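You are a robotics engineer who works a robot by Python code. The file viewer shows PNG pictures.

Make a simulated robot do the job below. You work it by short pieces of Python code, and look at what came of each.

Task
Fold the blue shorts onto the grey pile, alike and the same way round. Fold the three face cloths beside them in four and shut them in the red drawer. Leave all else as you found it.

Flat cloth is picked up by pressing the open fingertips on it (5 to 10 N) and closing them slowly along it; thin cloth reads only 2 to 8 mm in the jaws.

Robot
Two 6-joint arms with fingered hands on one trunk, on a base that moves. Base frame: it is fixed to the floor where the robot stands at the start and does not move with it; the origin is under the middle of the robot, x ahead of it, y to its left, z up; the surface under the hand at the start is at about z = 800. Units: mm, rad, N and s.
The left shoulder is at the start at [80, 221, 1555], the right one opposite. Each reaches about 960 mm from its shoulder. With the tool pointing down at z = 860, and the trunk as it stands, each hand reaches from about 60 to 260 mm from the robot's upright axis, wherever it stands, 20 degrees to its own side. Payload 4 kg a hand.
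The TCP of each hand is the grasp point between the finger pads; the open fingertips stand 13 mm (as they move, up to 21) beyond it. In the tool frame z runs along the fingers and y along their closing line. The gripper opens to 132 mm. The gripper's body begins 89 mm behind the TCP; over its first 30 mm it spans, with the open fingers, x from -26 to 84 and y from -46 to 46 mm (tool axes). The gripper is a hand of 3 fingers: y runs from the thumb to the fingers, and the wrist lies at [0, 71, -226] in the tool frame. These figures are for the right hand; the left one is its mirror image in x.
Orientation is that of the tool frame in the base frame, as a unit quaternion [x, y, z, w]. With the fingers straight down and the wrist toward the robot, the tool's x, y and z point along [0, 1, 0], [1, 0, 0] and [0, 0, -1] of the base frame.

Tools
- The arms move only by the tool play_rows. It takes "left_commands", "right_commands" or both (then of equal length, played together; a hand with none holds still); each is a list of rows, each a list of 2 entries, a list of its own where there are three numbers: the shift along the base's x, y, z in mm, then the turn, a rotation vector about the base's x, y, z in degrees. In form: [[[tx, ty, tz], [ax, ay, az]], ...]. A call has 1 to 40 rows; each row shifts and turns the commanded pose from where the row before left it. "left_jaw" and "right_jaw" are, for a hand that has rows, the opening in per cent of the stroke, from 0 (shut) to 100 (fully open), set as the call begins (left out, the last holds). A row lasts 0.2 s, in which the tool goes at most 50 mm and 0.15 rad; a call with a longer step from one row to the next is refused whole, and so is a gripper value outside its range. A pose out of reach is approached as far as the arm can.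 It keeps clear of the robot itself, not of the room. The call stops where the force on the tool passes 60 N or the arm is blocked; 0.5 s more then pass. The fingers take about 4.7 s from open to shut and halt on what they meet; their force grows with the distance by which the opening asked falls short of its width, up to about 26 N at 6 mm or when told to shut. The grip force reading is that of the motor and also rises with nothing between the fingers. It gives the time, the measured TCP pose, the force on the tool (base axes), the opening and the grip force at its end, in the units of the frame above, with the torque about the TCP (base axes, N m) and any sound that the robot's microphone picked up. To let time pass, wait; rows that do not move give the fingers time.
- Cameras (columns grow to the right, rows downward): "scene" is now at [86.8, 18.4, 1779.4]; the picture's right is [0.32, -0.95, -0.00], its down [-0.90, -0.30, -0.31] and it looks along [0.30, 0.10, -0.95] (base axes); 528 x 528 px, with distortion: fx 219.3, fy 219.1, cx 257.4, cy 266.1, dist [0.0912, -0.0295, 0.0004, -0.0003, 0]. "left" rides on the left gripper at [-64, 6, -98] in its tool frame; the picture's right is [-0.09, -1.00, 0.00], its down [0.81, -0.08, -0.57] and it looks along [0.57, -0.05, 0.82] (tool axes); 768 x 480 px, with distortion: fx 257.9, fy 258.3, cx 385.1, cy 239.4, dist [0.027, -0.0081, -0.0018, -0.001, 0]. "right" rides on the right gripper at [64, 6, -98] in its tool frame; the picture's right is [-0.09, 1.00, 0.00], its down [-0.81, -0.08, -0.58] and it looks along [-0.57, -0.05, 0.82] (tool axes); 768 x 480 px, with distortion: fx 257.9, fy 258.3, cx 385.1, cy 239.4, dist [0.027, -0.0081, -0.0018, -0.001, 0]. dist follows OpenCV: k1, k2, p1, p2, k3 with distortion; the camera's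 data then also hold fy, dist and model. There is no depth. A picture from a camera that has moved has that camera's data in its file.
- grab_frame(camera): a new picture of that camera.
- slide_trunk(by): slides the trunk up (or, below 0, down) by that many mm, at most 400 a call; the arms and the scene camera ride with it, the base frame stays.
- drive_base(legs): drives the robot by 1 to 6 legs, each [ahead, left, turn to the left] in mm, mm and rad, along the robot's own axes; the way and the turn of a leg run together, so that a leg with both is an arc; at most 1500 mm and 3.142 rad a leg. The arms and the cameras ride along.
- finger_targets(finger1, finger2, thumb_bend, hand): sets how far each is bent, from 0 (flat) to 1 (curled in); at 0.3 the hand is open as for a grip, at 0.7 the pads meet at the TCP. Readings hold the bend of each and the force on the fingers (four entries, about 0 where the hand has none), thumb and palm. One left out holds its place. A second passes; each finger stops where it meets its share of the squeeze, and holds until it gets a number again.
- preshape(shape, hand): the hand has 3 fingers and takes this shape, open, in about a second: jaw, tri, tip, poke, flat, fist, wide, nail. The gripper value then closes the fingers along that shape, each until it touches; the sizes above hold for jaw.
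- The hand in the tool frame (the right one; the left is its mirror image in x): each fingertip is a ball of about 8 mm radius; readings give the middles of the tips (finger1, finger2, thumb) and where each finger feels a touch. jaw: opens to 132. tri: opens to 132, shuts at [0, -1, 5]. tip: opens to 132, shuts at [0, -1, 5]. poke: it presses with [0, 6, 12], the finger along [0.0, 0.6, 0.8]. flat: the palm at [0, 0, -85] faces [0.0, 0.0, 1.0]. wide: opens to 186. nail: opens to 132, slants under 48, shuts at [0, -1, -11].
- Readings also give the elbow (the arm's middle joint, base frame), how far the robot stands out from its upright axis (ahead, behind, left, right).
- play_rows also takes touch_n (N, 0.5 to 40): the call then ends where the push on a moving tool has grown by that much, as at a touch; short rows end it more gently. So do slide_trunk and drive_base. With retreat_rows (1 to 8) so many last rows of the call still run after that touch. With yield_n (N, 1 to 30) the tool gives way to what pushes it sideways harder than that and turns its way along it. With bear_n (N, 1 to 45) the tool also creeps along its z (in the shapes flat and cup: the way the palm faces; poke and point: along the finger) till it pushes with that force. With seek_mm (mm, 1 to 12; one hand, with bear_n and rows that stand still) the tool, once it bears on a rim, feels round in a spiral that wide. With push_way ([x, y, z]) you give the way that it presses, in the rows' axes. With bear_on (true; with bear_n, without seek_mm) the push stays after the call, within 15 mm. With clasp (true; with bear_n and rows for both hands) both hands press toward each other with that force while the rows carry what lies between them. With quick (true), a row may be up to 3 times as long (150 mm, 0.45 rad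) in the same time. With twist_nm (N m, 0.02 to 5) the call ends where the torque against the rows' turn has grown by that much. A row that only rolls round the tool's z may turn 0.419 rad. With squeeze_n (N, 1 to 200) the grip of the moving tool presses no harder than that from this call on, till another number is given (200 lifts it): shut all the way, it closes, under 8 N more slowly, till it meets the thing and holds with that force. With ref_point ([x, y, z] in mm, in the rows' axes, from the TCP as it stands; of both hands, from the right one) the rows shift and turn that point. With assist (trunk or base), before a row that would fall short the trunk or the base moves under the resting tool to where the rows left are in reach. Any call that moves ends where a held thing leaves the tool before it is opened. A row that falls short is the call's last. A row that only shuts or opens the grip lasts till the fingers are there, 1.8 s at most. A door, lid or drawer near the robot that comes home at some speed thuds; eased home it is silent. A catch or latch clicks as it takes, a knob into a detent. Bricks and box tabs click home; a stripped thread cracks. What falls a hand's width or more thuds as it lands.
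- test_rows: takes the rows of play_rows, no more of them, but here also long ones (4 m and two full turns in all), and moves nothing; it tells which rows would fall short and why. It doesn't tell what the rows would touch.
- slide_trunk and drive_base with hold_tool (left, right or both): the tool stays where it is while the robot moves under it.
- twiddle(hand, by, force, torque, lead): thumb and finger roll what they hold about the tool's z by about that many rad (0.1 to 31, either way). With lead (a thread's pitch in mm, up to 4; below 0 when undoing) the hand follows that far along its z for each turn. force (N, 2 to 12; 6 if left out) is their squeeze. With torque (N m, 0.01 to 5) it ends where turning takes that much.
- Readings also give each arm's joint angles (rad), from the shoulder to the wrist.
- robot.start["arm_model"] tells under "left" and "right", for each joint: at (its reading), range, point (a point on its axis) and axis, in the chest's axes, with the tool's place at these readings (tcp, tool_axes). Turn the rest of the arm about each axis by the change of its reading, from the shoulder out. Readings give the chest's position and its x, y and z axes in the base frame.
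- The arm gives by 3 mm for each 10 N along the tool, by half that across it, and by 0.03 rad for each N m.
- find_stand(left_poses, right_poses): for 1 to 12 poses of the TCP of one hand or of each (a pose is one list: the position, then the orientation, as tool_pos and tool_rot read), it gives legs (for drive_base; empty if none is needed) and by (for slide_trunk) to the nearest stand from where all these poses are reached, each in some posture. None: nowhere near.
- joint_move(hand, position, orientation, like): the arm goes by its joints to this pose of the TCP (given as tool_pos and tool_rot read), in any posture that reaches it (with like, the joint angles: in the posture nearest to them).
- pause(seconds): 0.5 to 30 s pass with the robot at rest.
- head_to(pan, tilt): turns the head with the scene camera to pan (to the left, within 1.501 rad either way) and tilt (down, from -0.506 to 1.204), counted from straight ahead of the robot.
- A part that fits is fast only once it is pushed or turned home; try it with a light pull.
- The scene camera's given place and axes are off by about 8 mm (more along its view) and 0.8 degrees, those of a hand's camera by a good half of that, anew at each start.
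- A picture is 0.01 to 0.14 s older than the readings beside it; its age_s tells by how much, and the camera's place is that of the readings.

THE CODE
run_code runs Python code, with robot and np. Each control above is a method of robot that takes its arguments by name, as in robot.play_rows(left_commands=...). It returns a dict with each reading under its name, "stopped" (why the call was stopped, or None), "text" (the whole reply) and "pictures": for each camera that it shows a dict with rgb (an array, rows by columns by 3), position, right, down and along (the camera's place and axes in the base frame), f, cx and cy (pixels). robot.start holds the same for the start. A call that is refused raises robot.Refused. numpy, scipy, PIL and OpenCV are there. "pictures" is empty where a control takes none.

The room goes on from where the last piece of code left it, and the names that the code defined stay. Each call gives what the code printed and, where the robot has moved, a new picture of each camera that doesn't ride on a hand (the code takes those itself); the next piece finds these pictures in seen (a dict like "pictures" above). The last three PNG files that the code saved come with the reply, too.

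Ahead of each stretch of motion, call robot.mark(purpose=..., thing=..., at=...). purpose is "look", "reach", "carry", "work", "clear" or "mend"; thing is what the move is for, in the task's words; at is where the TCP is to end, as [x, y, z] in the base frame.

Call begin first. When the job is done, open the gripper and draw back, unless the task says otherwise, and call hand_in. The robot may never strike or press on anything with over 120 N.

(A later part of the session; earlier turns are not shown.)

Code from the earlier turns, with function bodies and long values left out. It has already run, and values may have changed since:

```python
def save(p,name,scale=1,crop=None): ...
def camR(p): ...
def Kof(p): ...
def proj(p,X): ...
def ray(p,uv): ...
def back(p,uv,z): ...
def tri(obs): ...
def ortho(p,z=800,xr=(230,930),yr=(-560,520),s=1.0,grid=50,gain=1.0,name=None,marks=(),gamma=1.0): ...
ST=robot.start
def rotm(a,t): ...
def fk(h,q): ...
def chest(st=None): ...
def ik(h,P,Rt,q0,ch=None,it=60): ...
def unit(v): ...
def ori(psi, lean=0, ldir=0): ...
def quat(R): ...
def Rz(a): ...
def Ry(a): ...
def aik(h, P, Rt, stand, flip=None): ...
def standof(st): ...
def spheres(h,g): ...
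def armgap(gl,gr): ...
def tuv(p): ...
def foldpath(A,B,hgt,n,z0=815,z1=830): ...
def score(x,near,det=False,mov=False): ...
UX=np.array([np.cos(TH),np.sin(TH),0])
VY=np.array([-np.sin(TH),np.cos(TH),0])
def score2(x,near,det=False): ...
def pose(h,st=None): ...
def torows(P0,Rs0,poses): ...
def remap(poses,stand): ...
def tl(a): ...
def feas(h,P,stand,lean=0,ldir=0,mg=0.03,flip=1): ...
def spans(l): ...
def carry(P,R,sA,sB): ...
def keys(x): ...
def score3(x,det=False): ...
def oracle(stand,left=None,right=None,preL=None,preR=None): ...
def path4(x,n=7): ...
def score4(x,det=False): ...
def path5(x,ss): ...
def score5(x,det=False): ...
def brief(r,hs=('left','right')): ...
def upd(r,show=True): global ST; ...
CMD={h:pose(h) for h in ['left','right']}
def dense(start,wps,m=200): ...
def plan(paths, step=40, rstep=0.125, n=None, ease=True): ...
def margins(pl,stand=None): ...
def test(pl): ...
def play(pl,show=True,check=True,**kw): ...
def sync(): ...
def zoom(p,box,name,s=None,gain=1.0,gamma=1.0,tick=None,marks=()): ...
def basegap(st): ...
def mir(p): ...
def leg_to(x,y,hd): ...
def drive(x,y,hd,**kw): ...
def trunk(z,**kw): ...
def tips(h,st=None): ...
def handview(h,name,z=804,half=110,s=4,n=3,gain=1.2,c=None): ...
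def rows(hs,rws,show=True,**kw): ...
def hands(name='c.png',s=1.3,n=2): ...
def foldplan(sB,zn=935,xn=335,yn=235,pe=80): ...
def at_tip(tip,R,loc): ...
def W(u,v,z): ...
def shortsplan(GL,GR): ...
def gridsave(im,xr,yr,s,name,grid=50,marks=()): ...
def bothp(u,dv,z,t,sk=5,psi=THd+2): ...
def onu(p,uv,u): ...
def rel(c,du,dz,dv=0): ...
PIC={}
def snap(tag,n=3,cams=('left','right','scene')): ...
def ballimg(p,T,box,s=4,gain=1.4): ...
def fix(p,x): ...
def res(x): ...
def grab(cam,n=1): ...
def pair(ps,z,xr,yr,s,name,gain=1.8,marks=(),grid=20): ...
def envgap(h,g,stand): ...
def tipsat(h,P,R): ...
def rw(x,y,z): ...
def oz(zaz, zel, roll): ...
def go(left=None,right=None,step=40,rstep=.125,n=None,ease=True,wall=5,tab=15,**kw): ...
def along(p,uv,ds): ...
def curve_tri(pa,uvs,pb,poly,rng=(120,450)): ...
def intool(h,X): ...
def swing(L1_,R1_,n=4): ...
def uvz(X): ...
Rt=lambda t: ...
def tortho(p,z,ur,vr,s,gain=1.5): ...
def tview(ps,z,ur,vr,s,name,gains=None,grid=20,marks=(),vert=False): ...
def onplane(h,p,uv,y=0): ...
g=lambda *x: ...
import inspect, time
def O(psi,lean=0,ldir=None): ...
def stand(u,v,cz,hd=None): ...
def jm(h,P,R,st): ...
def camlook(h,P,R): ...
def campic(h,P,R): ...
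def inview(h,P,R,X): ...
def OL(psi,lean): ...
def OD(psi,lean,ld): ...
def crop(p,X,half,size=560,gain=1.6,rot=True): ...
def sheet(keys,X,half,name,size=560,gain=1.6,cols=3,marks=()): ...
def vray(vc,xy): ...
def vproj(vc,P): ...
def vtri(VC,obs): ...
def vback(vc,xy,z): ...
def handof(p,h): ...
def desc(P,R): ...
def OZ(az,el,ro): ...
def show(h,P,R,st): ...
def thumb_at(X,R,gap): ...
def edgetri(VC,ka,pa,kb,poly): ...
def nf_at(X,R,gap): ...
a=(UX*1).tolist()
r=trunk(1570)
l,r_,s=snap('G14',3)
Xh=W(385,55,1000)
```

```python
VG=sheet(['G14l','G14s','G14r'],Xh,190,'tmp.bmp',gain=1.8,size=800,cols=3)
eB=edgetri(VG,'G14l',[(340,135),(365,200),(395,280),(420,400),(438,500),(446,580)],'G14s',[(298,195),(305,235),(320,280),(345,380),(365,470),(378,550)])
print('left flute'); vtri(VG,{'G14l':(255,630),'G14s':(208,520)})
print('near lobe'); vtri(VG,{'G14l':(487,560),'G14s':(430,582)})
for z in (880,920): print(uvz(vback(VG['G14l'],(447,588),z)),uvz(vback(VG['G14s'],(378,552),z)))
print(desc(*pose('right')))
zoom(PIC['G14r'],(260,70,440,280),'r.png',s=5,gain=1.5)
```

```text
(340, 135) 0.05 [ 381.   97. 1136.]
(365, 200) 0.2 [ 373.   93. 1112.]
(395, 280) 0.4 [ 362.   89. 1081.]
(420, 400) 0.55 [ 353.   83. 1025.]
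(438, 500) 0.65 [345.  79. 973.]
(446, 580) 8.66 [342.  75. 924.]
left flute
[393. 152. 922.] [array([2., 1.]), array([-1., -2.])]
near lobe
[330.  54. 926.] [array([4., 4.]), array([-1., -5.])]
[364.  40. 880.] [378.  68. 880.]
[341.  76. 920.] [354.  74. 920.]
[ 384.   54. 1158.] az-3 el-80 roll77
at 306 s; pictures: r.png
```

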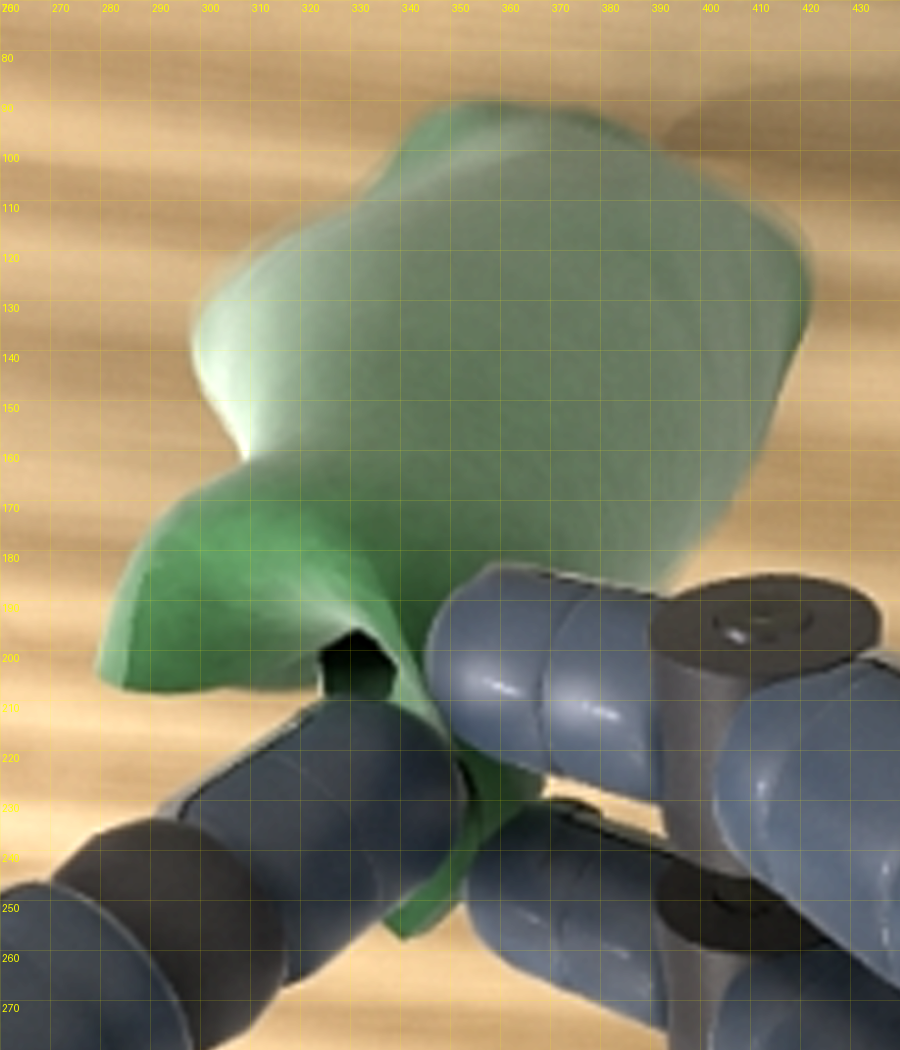

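```python
st=standof(ST)
RL=OZ(0,-6,-88)
for P in [W(300,95,1100),W(385,95,1110),W(365,85,945)]:
    show('left',P,RL,st); print(armgap(aik('left',P,RL,st,1)[0][2],aik('right',*CMD['right'],st,1)[0][2]))
robot.mark(purpose='reach',thing='green face cloth',at=W(300,98,1085).tolist())
r=go(left=[(W(245,180,1115),OZ(-25,-7,-87)),(W(300,98,1085),RL)],step=40,rstep=.13)
l,r_,s=snap('G16',3)
save(l,'l.png',1.5)
VG=sheet(['G16l','G16s'],W(365,80,1030),150,'g.png',gain=1.8,size=850,cols=2,marks=eB)
```

```text
left [ 300.   95. 1100.] az-0 el-6 roll-88 jm 0.19 [-0.74 -0.06  0.    1.54 -1.2  -0.04  2.82] [265. 372.  80.]
45.871580657664765
left [ 385.   95. 1110.] az-0 el-6 roll-88 jm 1.16 [-0.6   0.12  0.    1.36  1.41 -0.1   0.19] [275. 287.  83.]
-10.437838562216527
left [365.  85. 945.] az-0 el-6 roll-88 jm -0.2 [-0.65  0.5   0.    0.21  3.06 -0.76 -1.48] [110. 307.  93.]
124.77233626726795
{'left': {'jm': 0.15, 'tab': 250, 'wall': 371, 'dq': 4.26}, 'gap': 55, 'n': 10}
Traceback (most recent call last):
  File "code148", line 6, in <module>
    r=go(left=[(W(245,180,1115),OZ(-25,-7,-87)),(W(300,98,1085),RL)],step=40,rstep=.13)
  File "code63", line 7, in go
    return play(pl,**kw)
  File "code14", line 59, in play
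    if 'every row is in reach' not in t: raise RuntimeError(t)
                                         ^^^^^^^^^^^^^^^^^^^^^
RuntimeError: left hand would fall short: row 10 (row 10: the arm can't take that pose from this posture; short by 9.0 mm and 0.035 rad; another posture of the arm reaches the last pose; with assist the robot looks for a place from which the rows are in reach)
at 306 s; pictures: scene
```

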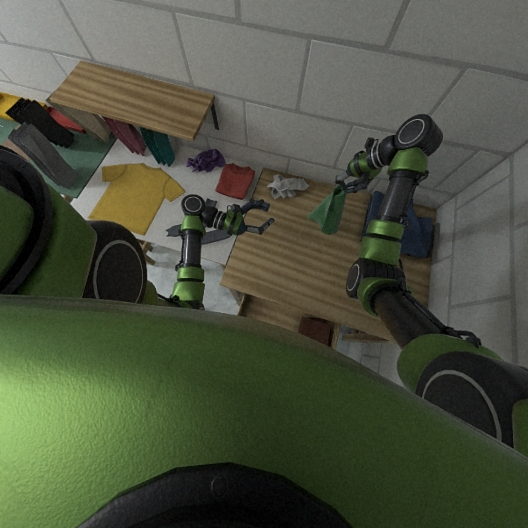

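```python
Pr0,Rr0=CMD['right']; Rr1=Rz(np.radians(-40))@Rr0; Pr1=W(320,110,1160)
show('right',Pr1,Rr1,st)
RL=OZ(-38,-6,-88)
for P in [W(270,195,1085),W(350,135,1105),W(335,140,1020),W(318,140,940)]:
    show('left',P,RL,st); print(armgap(aik('left',P,RL,st,1)[0][2],aik('right',Pr1,Rr1,st,1)[0][2]))
pl=plan({'left':[(W(262,200,1075),RL)],'right':[(Pr1,Rr1)]},step=12,rstep=.07);print(margins(pl));print(test(pl))
```

```text
right [ 320.  110. 1160.] az-43 el-80 roll77 jm 0.43 [-0.25  0.31  0.    1.85  0.36 -1.57  2.39] [361. 315. 118.]
left [ 270.  195. 1085.] az-38 el-6 roll-88 jm 0.7 [-0.05 -0.13  0.    1.57  1.5  -1.31 -0.07] [250. 401.  82.]
59.61641106365417
left [ 350.  135. 1105.] az-38 el-6 roll-88 jm 0.83 [-0.19  0.09  0.    1.38  1.5  -1.17 -0.02] [270. 321. 100.]
-10.830546486544776
left [ 335.  140. 1020.] az-38 el-6 roll-88 jm 0.65 [-0.18  0.14  0.    1.07  1.61 -1.18 -0.32] [185. 336. 104.]
66.53987001704508
left [318. 140. 940.] az-38 el-6 roll-88 jm 0.08 [-0.19  0.31  0.    0.52  1.77 -1.21 -0.72] [105. 353. 123.]
129.07460921046146
{'left': {'jm': 0.08, 'tab': 240, 'wall': 408, 'dq': 0.06}, 'right': {'jm': 0.14, 'tab': 360, 'wall': 246, 'dq': 0.07}, 'gap': 72, 'n': 13}
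every row is in reach
at 306 s; pictures: scene
```

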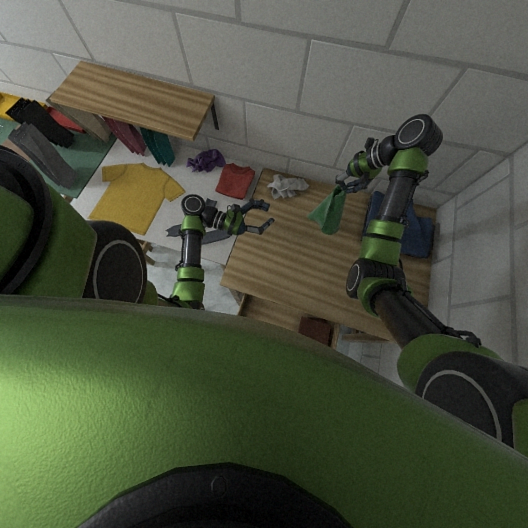

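```python
Rr1=O(-120,0); Pr1=W(300,115,1150)
show('right',Pr1,Rr1,st)
RL=OZ(-38,-10,-88)
for P in [W(250,200,1065),W(330,140,1085),W(315,145,1010),W(298,145,930)]:
    show('left',P,RL,st); print(armgap(aik('left',P,RL,st,1)[0][2],aik('right',Pr1,Rr1,st,1)[0][2]))
robot.mark(purpose='reach',thing='green face cloth',at=W(245,205,1050).tolist())
r=go(left=[(W(245,205,1050),RL)],right=[(Pr1,Rr1)],step=12,rstep=.06)
time.sleep(1)
l,r_,s=snap('G16',2)
save(l,'l.png',1.5)
VG=sheet(['G16l','G16s'],W(300,130,1010),160,'g.png',gain=1.8,size=850,cols=2)
```

```text
right [ 300.  115. 1150.] az0 el-90 roll120 jm 0.39 [-0.2   0.31  0.    1.82  0.51 -1.62  2.45] [360. 322. 122.]
left [ 250.  200. 1065.] az-38 el-10 roll-88 jm 0.69 [-0.04 -0.17  0.    1.6   1.45 -1.31 -0.03] [239. 421.  76.]
66.37117787463782
left [ 330.  140. 1085.] az-38 el-10 roll-88 jm 0.83 [-0.19  0.04  0.    1.43  1.44 -1.18  0.04] [259. 341.  96.]
-4.983172055703534
left [ 315.  145. 1010.] az-38 el-10 roll-88 jm 0.8 [-0.18  0.07  0.    1.17  1.54 -1.16 -0.21] [184. 356.  98.]
60.15494336795227
left [298. 145. 930.] az-38 el-10 roll-88 jm 0.23 [-0.19  0.2   0.    0.72  1.69 -1.17 -0.56] [104. 373. 110.]
121.14861904761335
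{'left': {'jm': 0.08, 'tab': 223, 'wall': 425, 'dq': 0.05}, 'right': {'jm': 0.14, 'tab': 360, 'wall': 246, 'dq': 0.06}, 'gap': 81, 'n': 14}
t 310.0 stopped: None | stand [20.2, 208.5, -0.096, 1570.1]
  left [527.9, 180.4, 1051.1] F [-1.8, 0.0, 5.7] gap 31.6 grip 0.0 ff [0.0, 0.0, 0.1, 0.0, 0.0, 0.0] q [-0.023, -0.187, 0.0, 1.569, 1.456, -1.321, -0.072]
  right [573.9, 86.4, 1150.9] F [-1.1, 0.0, -4.2] gap 7.9 grip 26.3 ff [0.0, 0.1, 0.0, 0.0, 0.0, 0.0] q [-0.206, 0.307, 0.0, 1.838, 0.499, -1.625, 2.457]
  > left joints allow a turn about the tool's z of: [3.84, -1.745]
  > right joints allow a turn about the tool's z of: [0.524, -0.698]
at 310 s; pictures: scene, l.png, g.png
```

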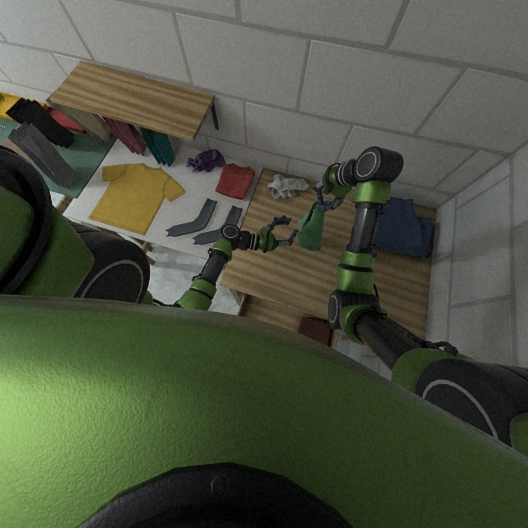

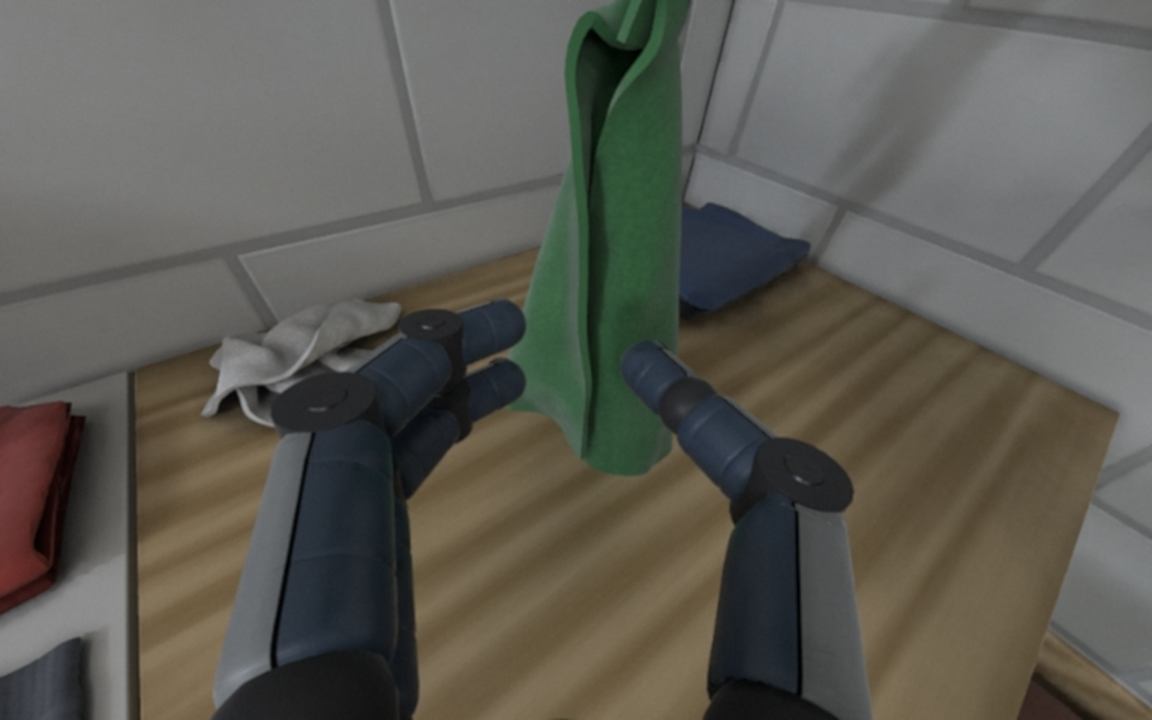

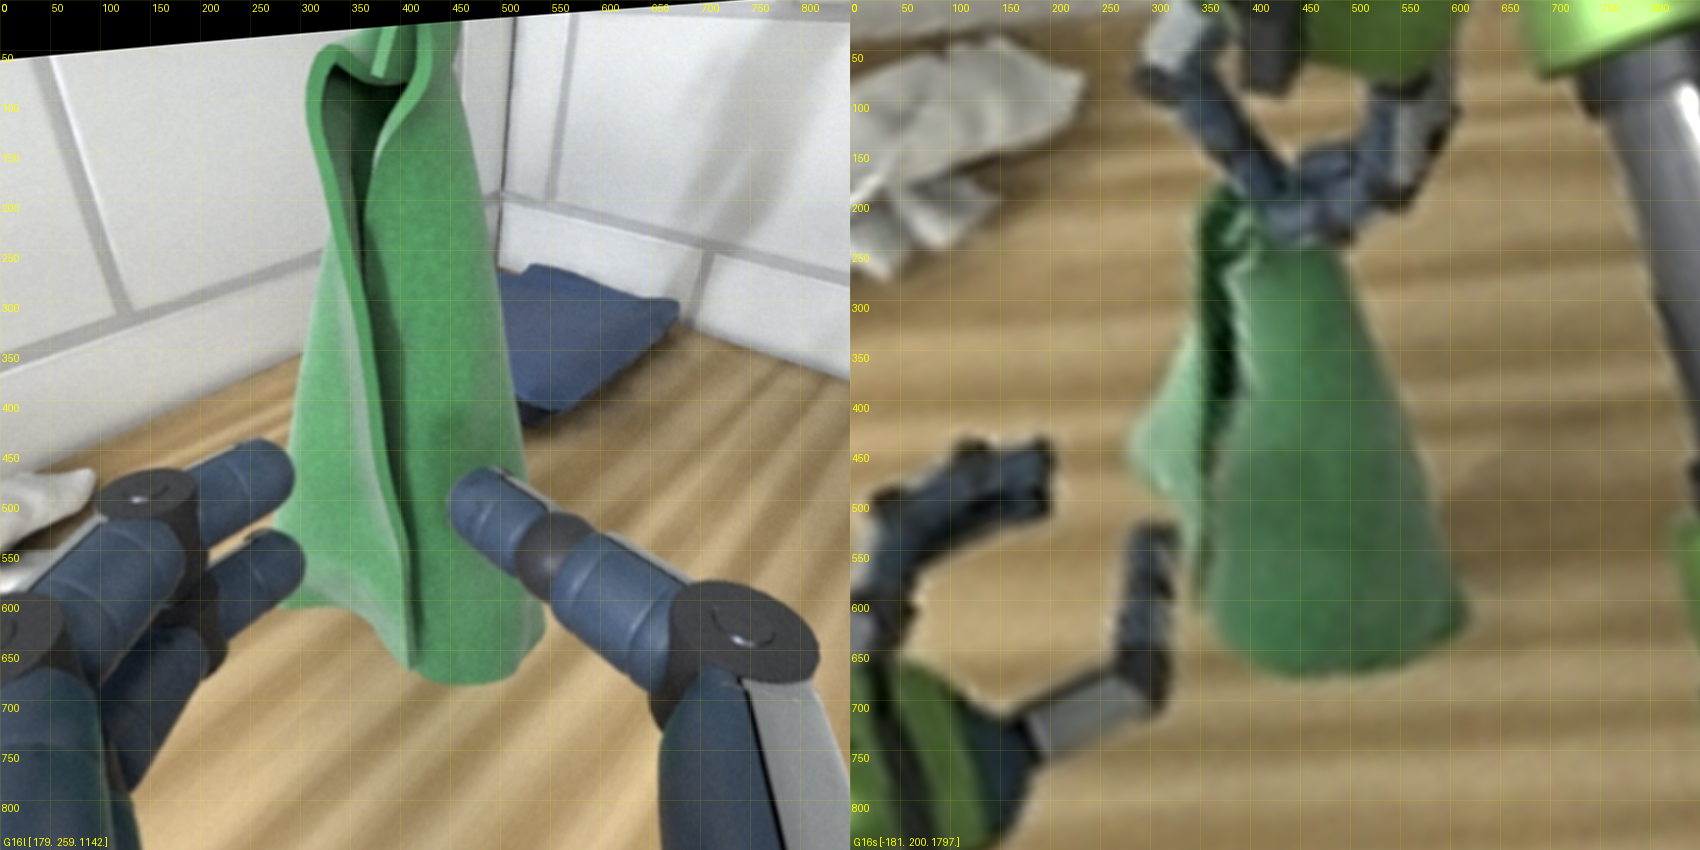

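```python
eB=edgetri(VG,'G16l',[(316,100),(330,170),(345,240),(362,320),(378,420),(395,510),(410,600),(412,665)],'G16s',[(350,195),(344,230),(346,290),(350,350),(350,420),(347,500),(347,560),(350,612)])
print('A edge')
eA=edgetri(VG,'G16l',[(424,70),(405,110),(378,150),(368,200)],'G16s',[(415,230),(390,260),(378,285),(382,330),(386,380)])
print(vtri(VG,{'G16l':(412,668),'G16s':(350,612)}))
print(vtri(VG,{'G16l':(278,560),'G16s':(278,445)}))
tview([s],1000,(200,400),(20,240),4,'t.png',gains=[1.8])
for i in range(2): PIC[f'G17_{i}']=grab('left',1); time.sleep(.25)
VG2=sheet(['G16l','G17_0','G17_1'],W(310,145,1090),70,'g.png',gain=2.0,size=600,cols=3)
```

```text
(316, 100) 0.0 [ 313.  156. 1119.]
(330, 170) 0.26 [ 310.  156. 1103.]
(345, 240) 0.05 [ 305.  157. 1086.]
(362, 320) 0.12 [ 300.  157. 1063.]
(378, 420) 0.27 [ 293.  159. 1031.]
(395, 510) 0.27 [284. 162. 999.]
(410, 600) 0.33 [275. 164. 960.]
(412, 665) 0.37 [275. 164. 917.]
A edge
(424, 70) 0.19 [ 283.  148. 1127.]
(405, 110) 0.24 [ 290.  147. 1118.]
(378, 150) 0.04 [ 306.  142. 1107.]
(368, 200) 0.11 [ 308.  145. 1094.]
[275. 164. 914.] [array([0., 0.]), array([ 0., -0.])]
[554.52379986 136.85843409 914.23352691]
[332. 184. 954.] [array([-2., -1.]), array([1., 2.])]
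[613.32859929 151.59278787 954.20863454]
at 310 s; pictures: t.png, g.png
```

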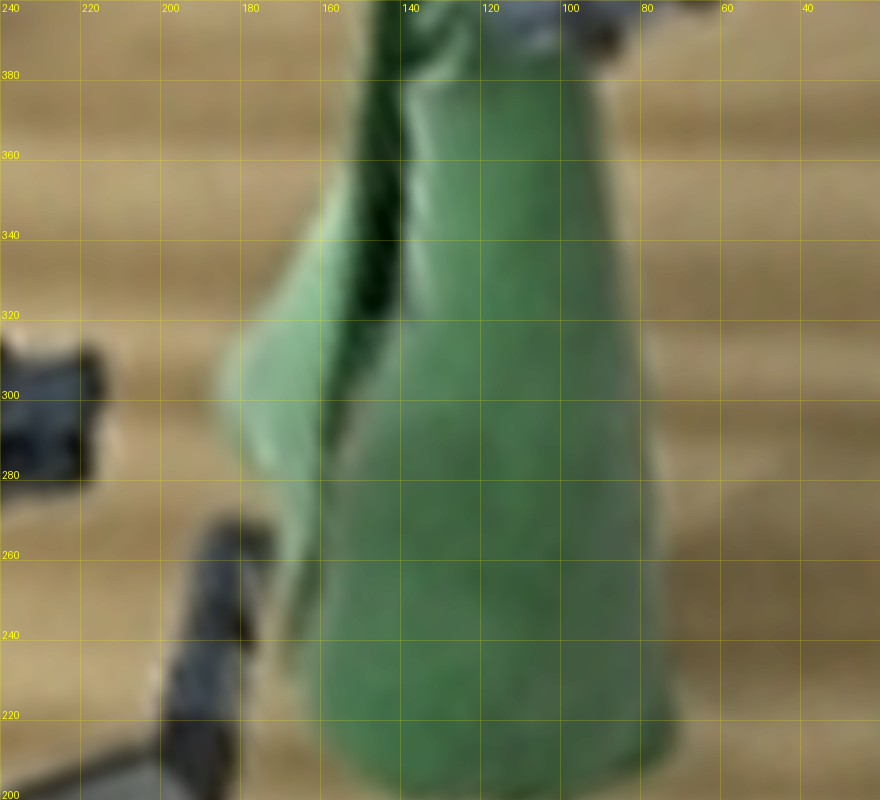

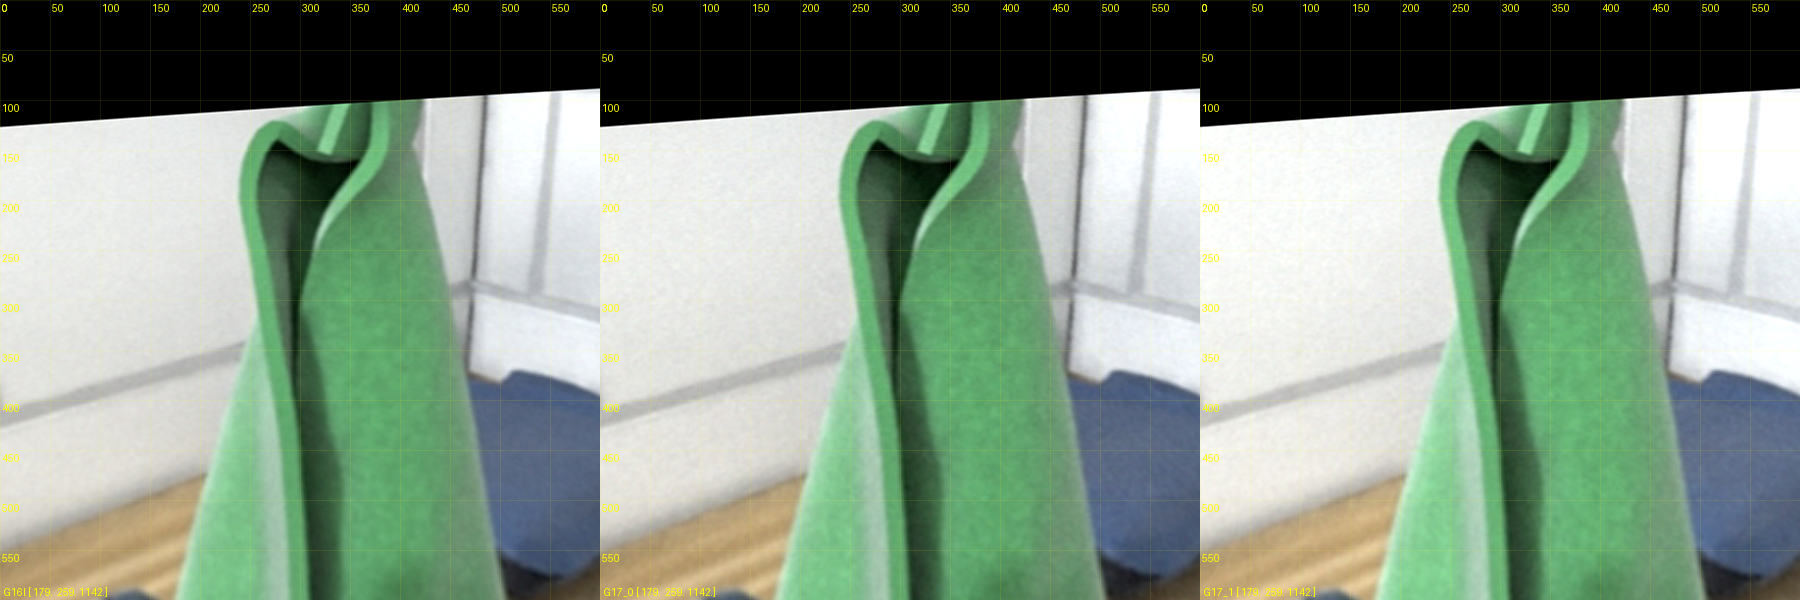

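```python
RL=OZ(-46,-8,-88)
def dv(az): return UX*np.cos(np.radians(az))+VY*np.sin(np.radians(az))
d_=dv(-42); r_n=dv(-132); E=W(311.5,156,1109)
pts=[E+13.5*r_n-45*d_-[0,0,10],E+13.5*r_n-15*d_,E+13*r_n+5*d_,E+12*r_n+23*d_]
robot.mark(purpose='reach',thing='green face cloth',at=thumb_at(pts[-1],RL,31.6)[0].tolist())
r=go(left=[thumb_at(p,RL,31.6) for p in pts],step=16)
l,r_,s=snap('G18',2)
print([uvz(t) for t in tips('left')])
save(l,'l.png',1.5); save(r_,'r.png',1.5)
```

```text
{'left': {'jm': 0.51, 'tab': 229, 'wall': 335, 'dq': 0.05}, 'gap': -8, 'n': 11}
t 312.7 stopped: None | stand [21.1, 208.3, -0.096, 1570.1]
  left [612.8, 118.6, 1111.1] F [-2.0, 0.8, 5.1] gap 31.6 grip 0.0 ff [0.0, 0.0, 0.0, 0.0, 0.0, 0.0] q [-0.099, 0.105, 0.0, 1.419, 1.445, -1.403, 0.04]
  right [574.3, 86.3, 1150.9] F [-0.7, -0.6, -3.9] gap 7.9 grip 26.4 ff [0.0, 0.0, 0.0, 0.1, 0.1, 0.0] q [-0.208, 0.305, 0.0, 1.84, 0.497, -1.625, 2.457]
  > left joints allow a turn about the tool's z of: [3.142, -1.92]
[array([ 356.,  163., 1122.]), array([ 354.,  165., 1099.]), array([ 319.,  131., 1109.])]
at 314 s; pictures: scene, l.png, r.png
```

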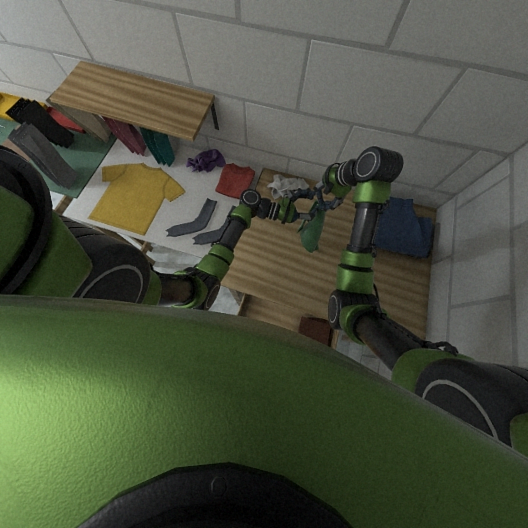

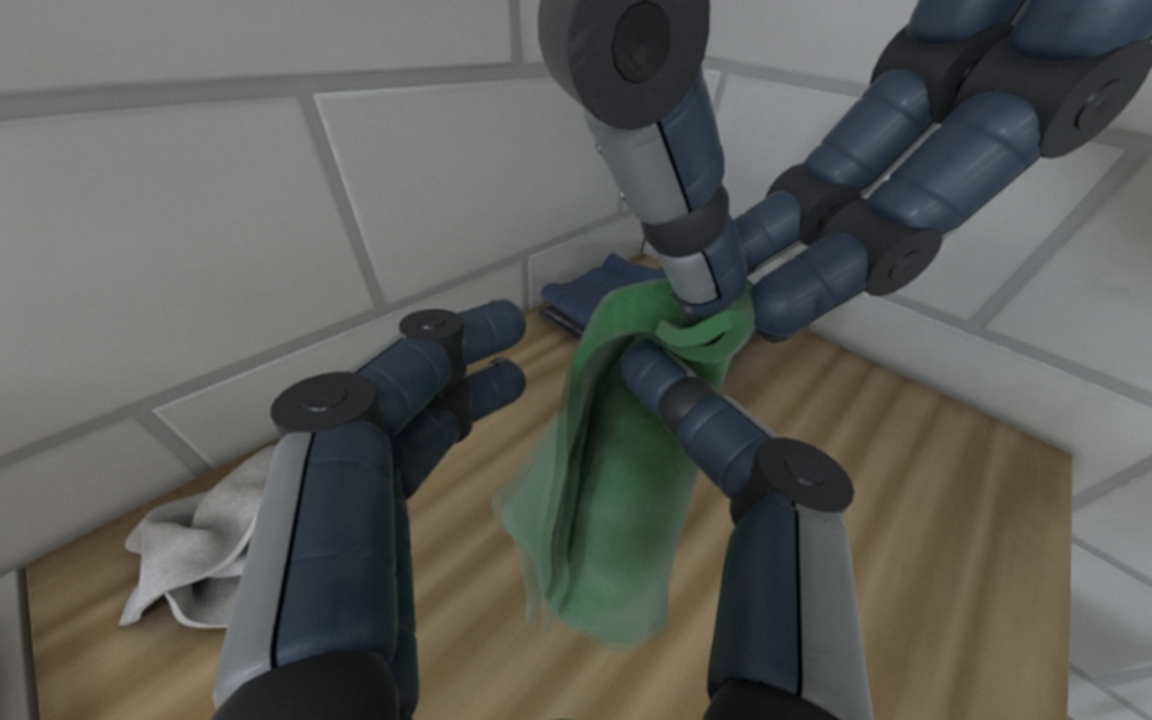

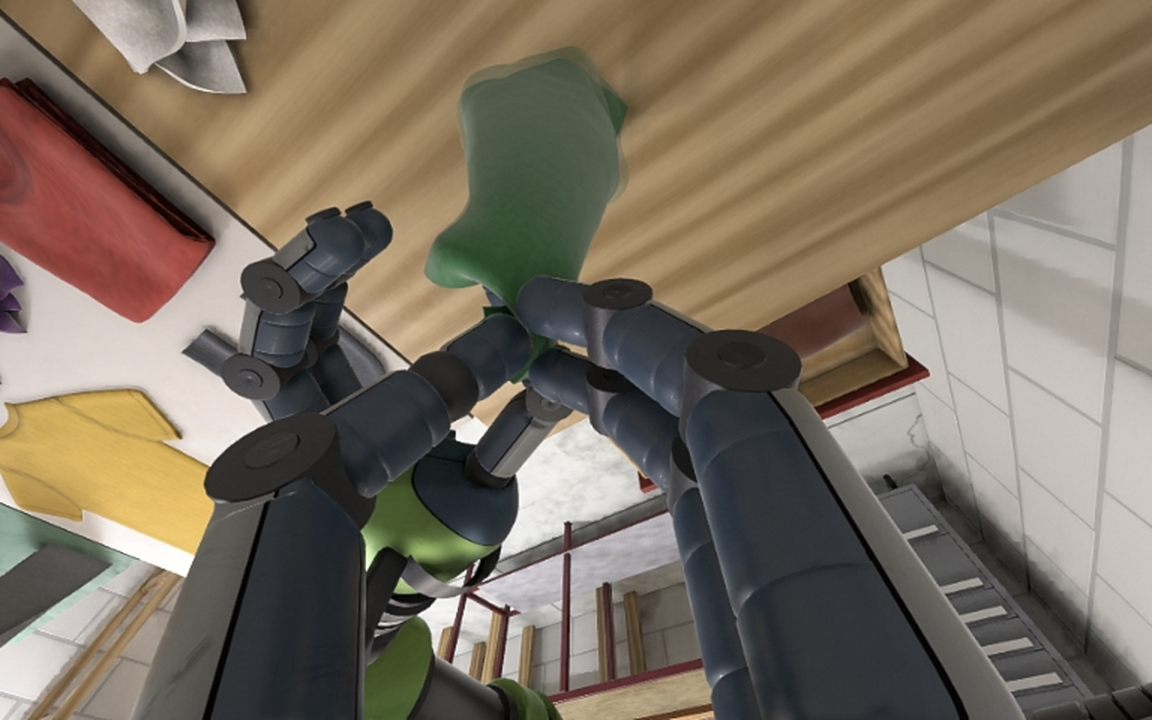

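```python
time.sleep(1.5)
l,r_,s=snap('G19',1)
VG=sheet(['G19l','G19s','G19r'],W(318,145,1085),85,'g.png',gain=2.0,size=640,cols=3,marks=[pose('left')[0]]+list(tips('left')))
```

```text
at 319 s; pictures: g.png
```

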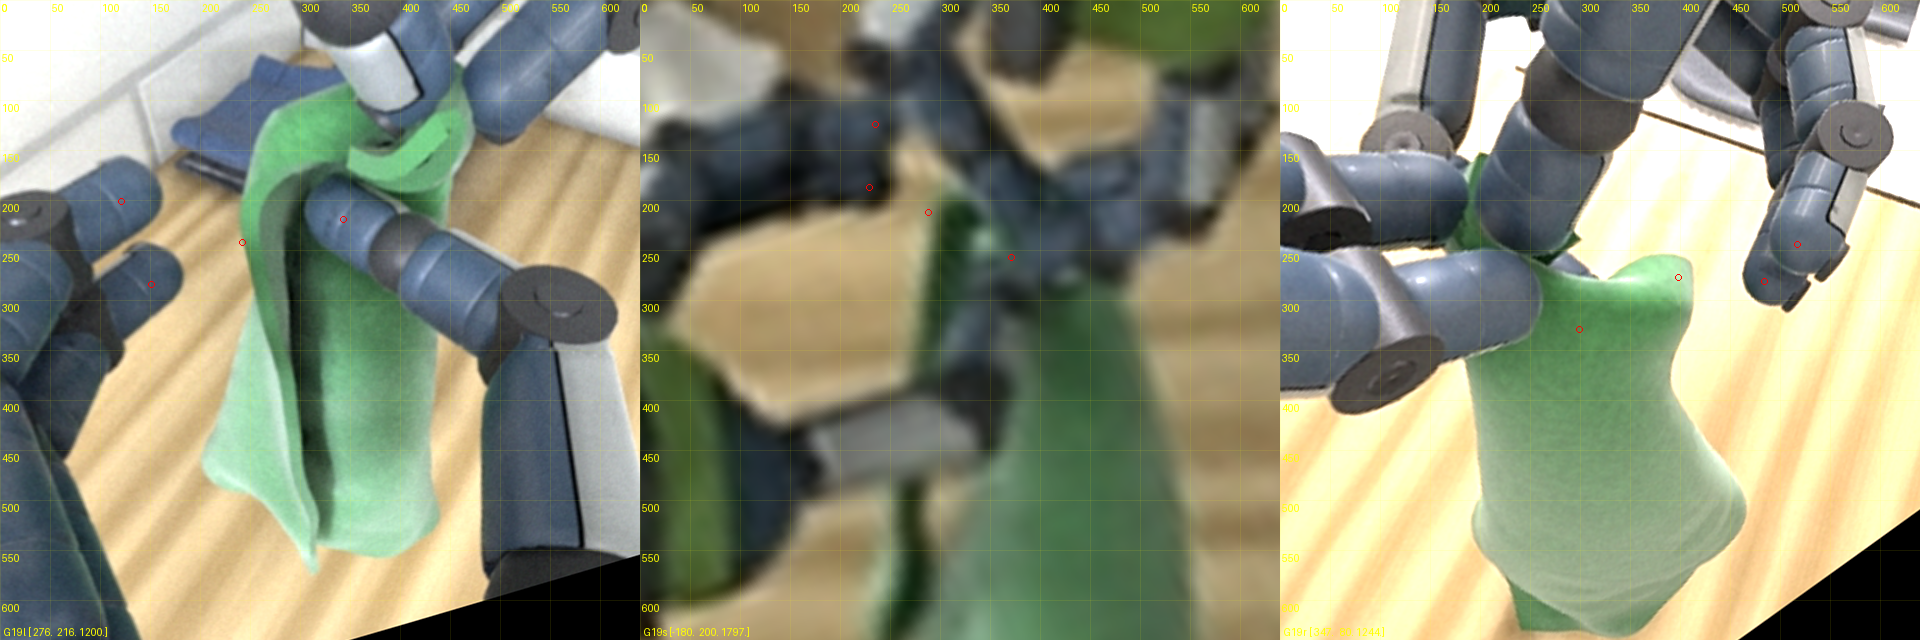

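```python
vtri(VG,{'G19l':(278,118),'G19r':(395,258),'G19s':(305,190)})
VG=sheet(['G19l','G19s'],W(305,150,1010),140,'g.png',gain=2.0,size=850,cols=2,marks=[pose('left')[0]])
```

```text
[ 331.  144. 1134.] [array([-10.,  27.]), array([-19., -12.]), array([ 14., -21.])]
at 319 s; pictures: g.png
```

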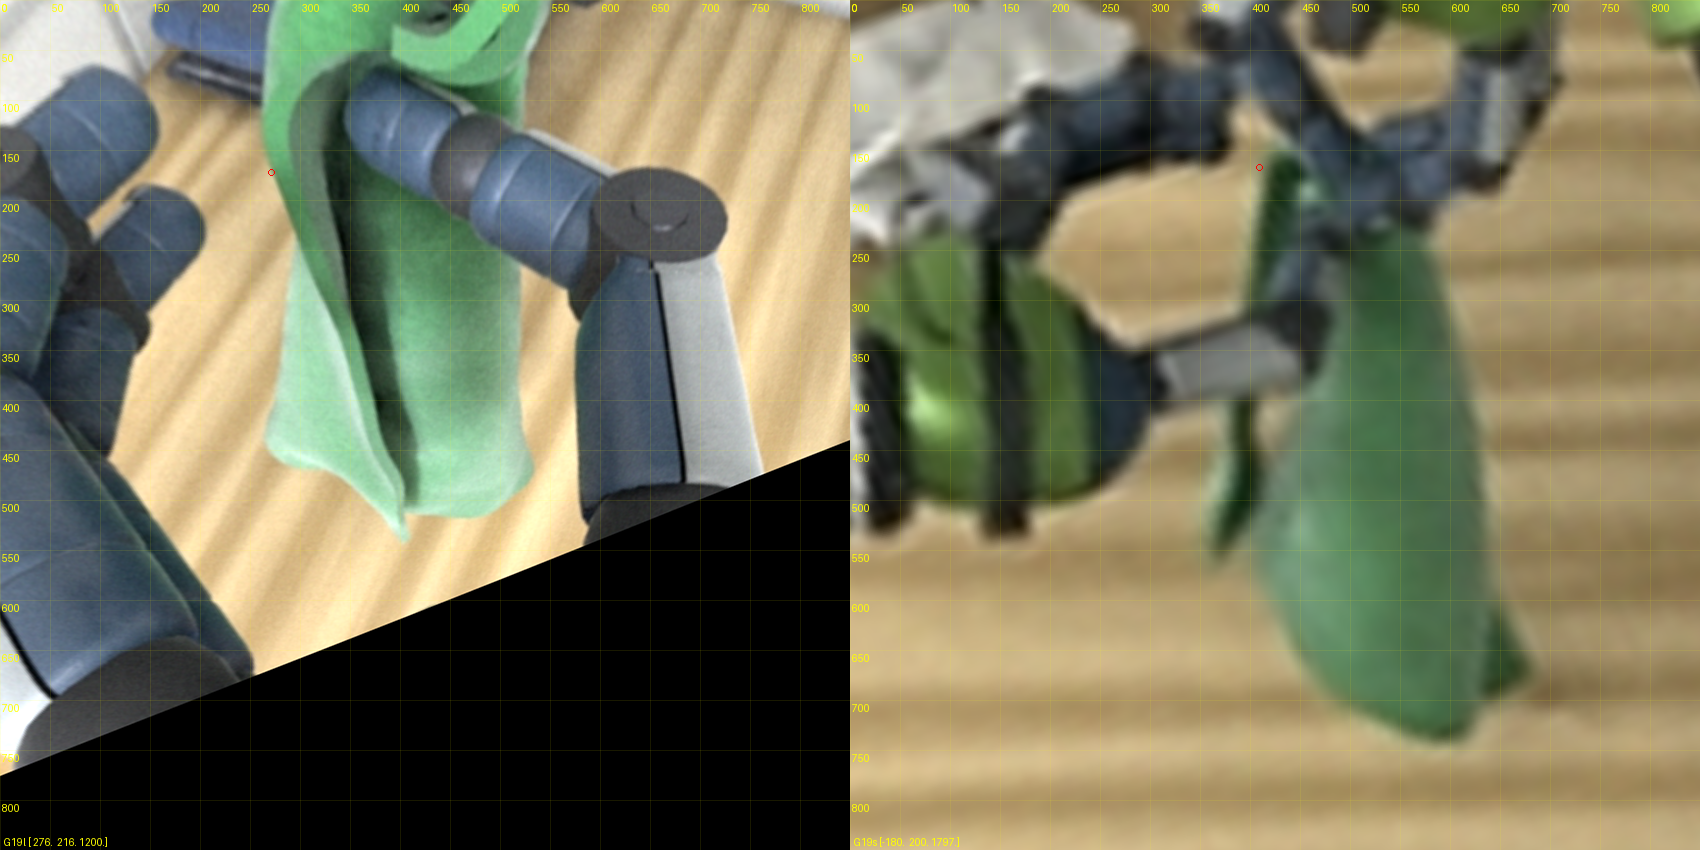

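```python
eB=edgetri(VG,'G19l',[(280,110),(288,180),(315,260),(345,340),(375,420),(400,490),(405,540)],'G19s',[(420,150),(410,200),(400,260),(390,330),(383,420),(375,480),(366,530),(366,565)])
cB=vtri(VG,{'G19l':(405,541),'G19s':(366,563)})
print(desc(*pose('left')))
Pl,Rl_=pose('left')
for e in eB: print(np.round(Rl_.T@(e-Pl)))
```

```text
(280, 110) 0.05 [ 331.  149. 1124.]
(288, 180) 0.1 [ 333.  150. 1109.]
(315, 260) 0.24 [ 329.  153. 1091.]
(345, 340) 0.26 [ 323.  157. 1066.]
(375, 420) 0.11 [ 316.  161. 1029.]
(400, 490) 0.23 [308. 166. 977.]
(405, 540) 2.25 [305. 173. 917.]
[305. 172. 919.] [array([ 1., -3.]), array([-4.,  2.])]
[ 335.  151. 1111.] az-46 el-8 roll-88
[-13.  -4.  -2.]
[ 2. -3. -0.]
[21. -4. -3.]
[46. -6. -6.]
[84. -9. -8.]
[136. -14. -10.]
[197. -13.  -8.]
at 319 s; pictures: none, as the robot has not moved
```

```python
RL=OZ(-42,-8,-88); d_=dv(-42)
robot.mark(purpose='work',thing='green face cloth',at=(W(316,161,1020)+15*d_).tolist())
r=go(left=[(W(331,151,1090)+6*d_,RL),(W(323,157,1060)+13*d_,RL),(W(314,162,1015)+16*d_,RL)],step=14,left_jaw=11)
time.sleep(1.5)
l,r_,s=snap('G20',1)
VG=sheet(['G20l','G20s'],W(315,155,980),110,'g.png',gain=2.0,size=850,cols=2,marks=[pose('left')[0]])
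```

```text
{'left': {'jm': 0.64, 'tab': 184, 'wall': 334, 'dq': 0.06}, 'gap': -7, 'n': 9}
t 321.1 stopped: None | stand [21.0, 208.3, -0.096, 1570.1]
  left [603.5, 118.9, 1016.6] F [-1.7, -0.3, 5.8] gap 14.1 grip 0.1 ff [0.1, 0.0, 0.0, 0.0, 0.0, 0.0] q [-0.127, 0.127, 0.0, 1.1, 1.534, -1.285, -0.257]
  right [574.2, 86.4, 1150.8] F [-1.0, 0.1, -4.2] gap 7.9 grip 26.2 ff [0.1, 0.1, 0.0, 0.0, 0.0, 0.0] q [-0.208, 0.305, 0.0, 1.84, 0.499, -1.625, 2.457]
  > left joints allow a turn about the tool's z of: [3.84, -1.745]
at 322 s; pictures: scene, g.png
```

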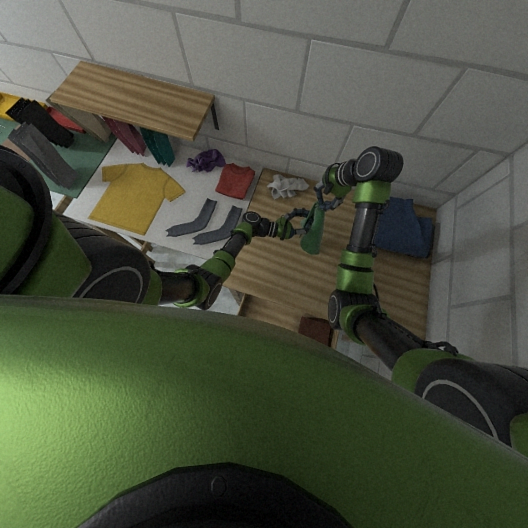

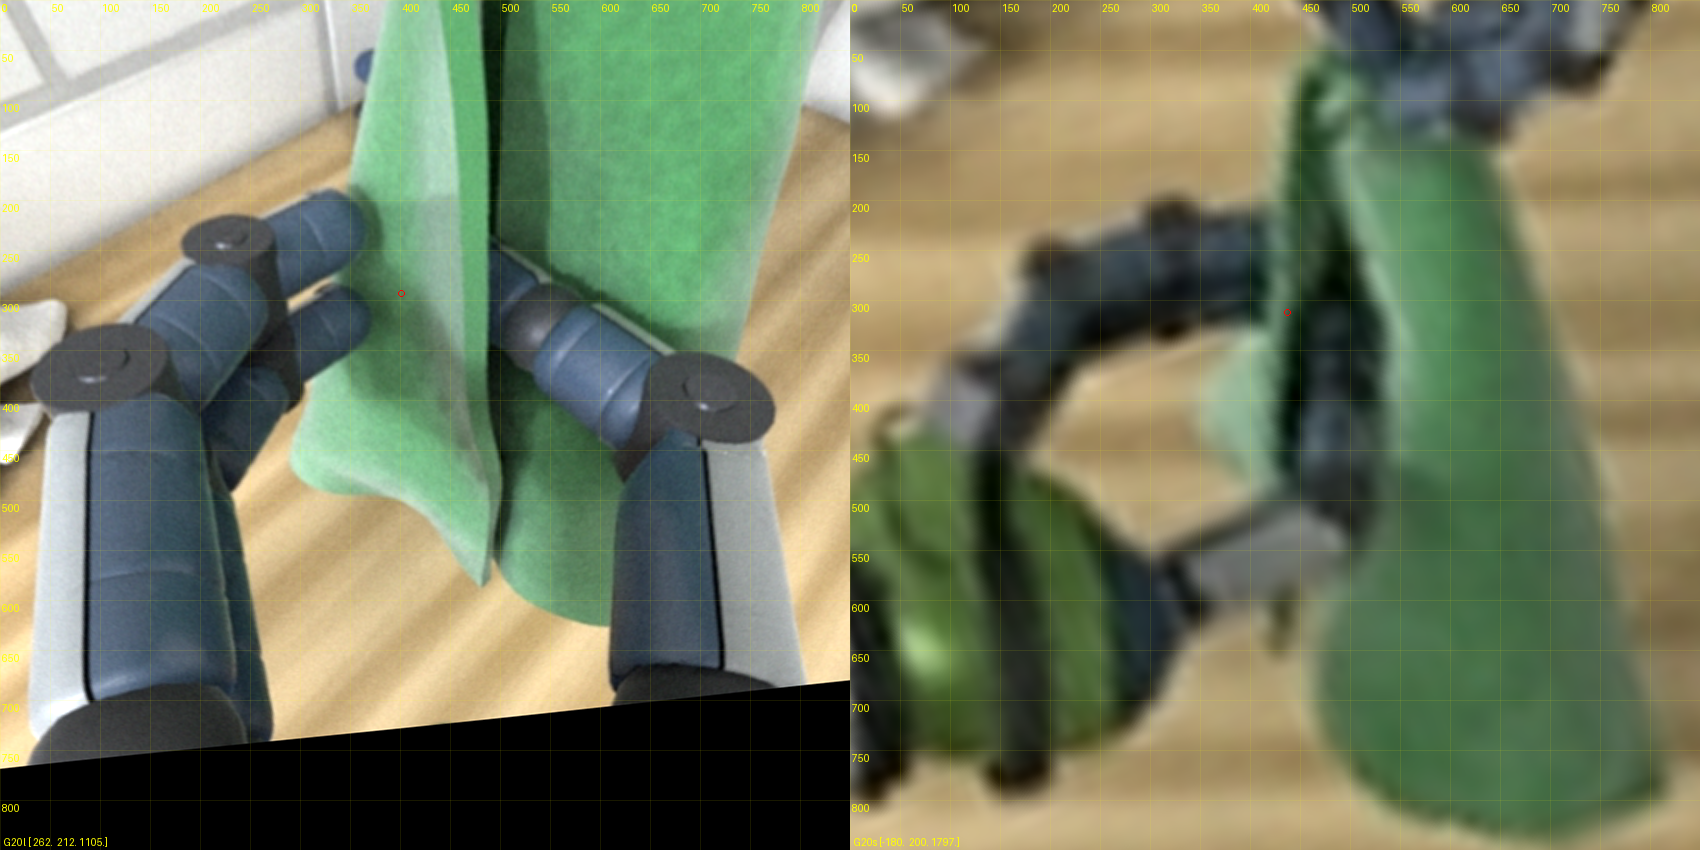

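```python
eB=edgetri(VG,'G20l',[(465,100),(472,220),(476,330),(485,430),(493,500)],'G20s',[(445,170),(438,260),(432,340),(428,420),(428,500),(428,600),(428,652)])
cB=vtri(VG,{'G20l':(484,585),'G20s':(428,652)})
Pl,Rl_=pose('left');print(desc(Pl,Rl_))
for e in eB+[cB]: print(np.round(Rl_.T@(e-Pl)))
```

```text
(465, 100) 0.23 [ 310.  152. 1064.]
(472, 220) 0.01 [ 306.  153. 1047.]
(476, 330) 0.19 [ 302.  155. 1026.]
(485, 430) 0.37 [296. 156. 999.]
(493, 500) 0.25 [290. 157. 973.]
[285. 157. 910.] [array([-0.,  0.]), array([ 0., -0.])]
[ 326.  151. 1017.] az-42 el-8 roll-88
[-45.  -8. -19.]
[-28. -10. -20.]
[ -7. -12. -21.]
[ 20. -17. -22.]
[ 47. -21. -24.]
[109. -26. -18.]
at 322 s; pictures: none, as the robot has not moved
```

```python
RL=OZ(-32,-10,-88)
show('left',W(306,153,937),RL,standof(ST))
robot.mark(purpose='work',thing='green face cloth',at=W(306,153,937).tolist())
r=go(left=[(W(314,153,975),OZ(-37,-9,-88)),(W(306,153,937),RL)],step=14)
time.sleep(1)
l,r_,s=snap('G21',1)
VG=sheet(['G21l','G21s'],W(305,153,935),80,'g.png',gain=2.0,size=750,cols=2,marks=[pose('left')[0]])
```

```text
left [306. 153. 937.] az-32 el-10 roll-88 jm 0.34 [-0.21  0.14  0.    0.83  1.74 -1.06 -0.52] [111. 365. 103.]
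{'left': {'jm': 0.34, 'tab': 110, 'wall': 346, 'dq': 0.04}, 'gap': 66, 'n': 8}
t 324.0 stopped: None | stand [21.0, 208.3, -0.096, 1570.1]
  left [583.9, 122.3, 937.7] F [-2.0, -0.7, 5.6] gap 14.1 grip 0.0 ff [0.1, 0.0, 0.0, 0.0, 0.0, 0.1] q [-0.213, 0.124, 0.0, 0.857, 1.738, -1.054, -0.508]
  right [574.3, 86.4, 1150.8] F [-0.9, 0.2, -3.9] gap 7.9 grip 26.1 ff [0.0, 0.0, 0.1, 0.0, 0.0, 0.1] q [-0.208, 0.307, 0.0, 1.838, 0.499, -1.625, 2.457]
  > left joints allow a turn about the tool's z of: [4.014, -0.698]
at 324 s; pictures: scene, g.png
```

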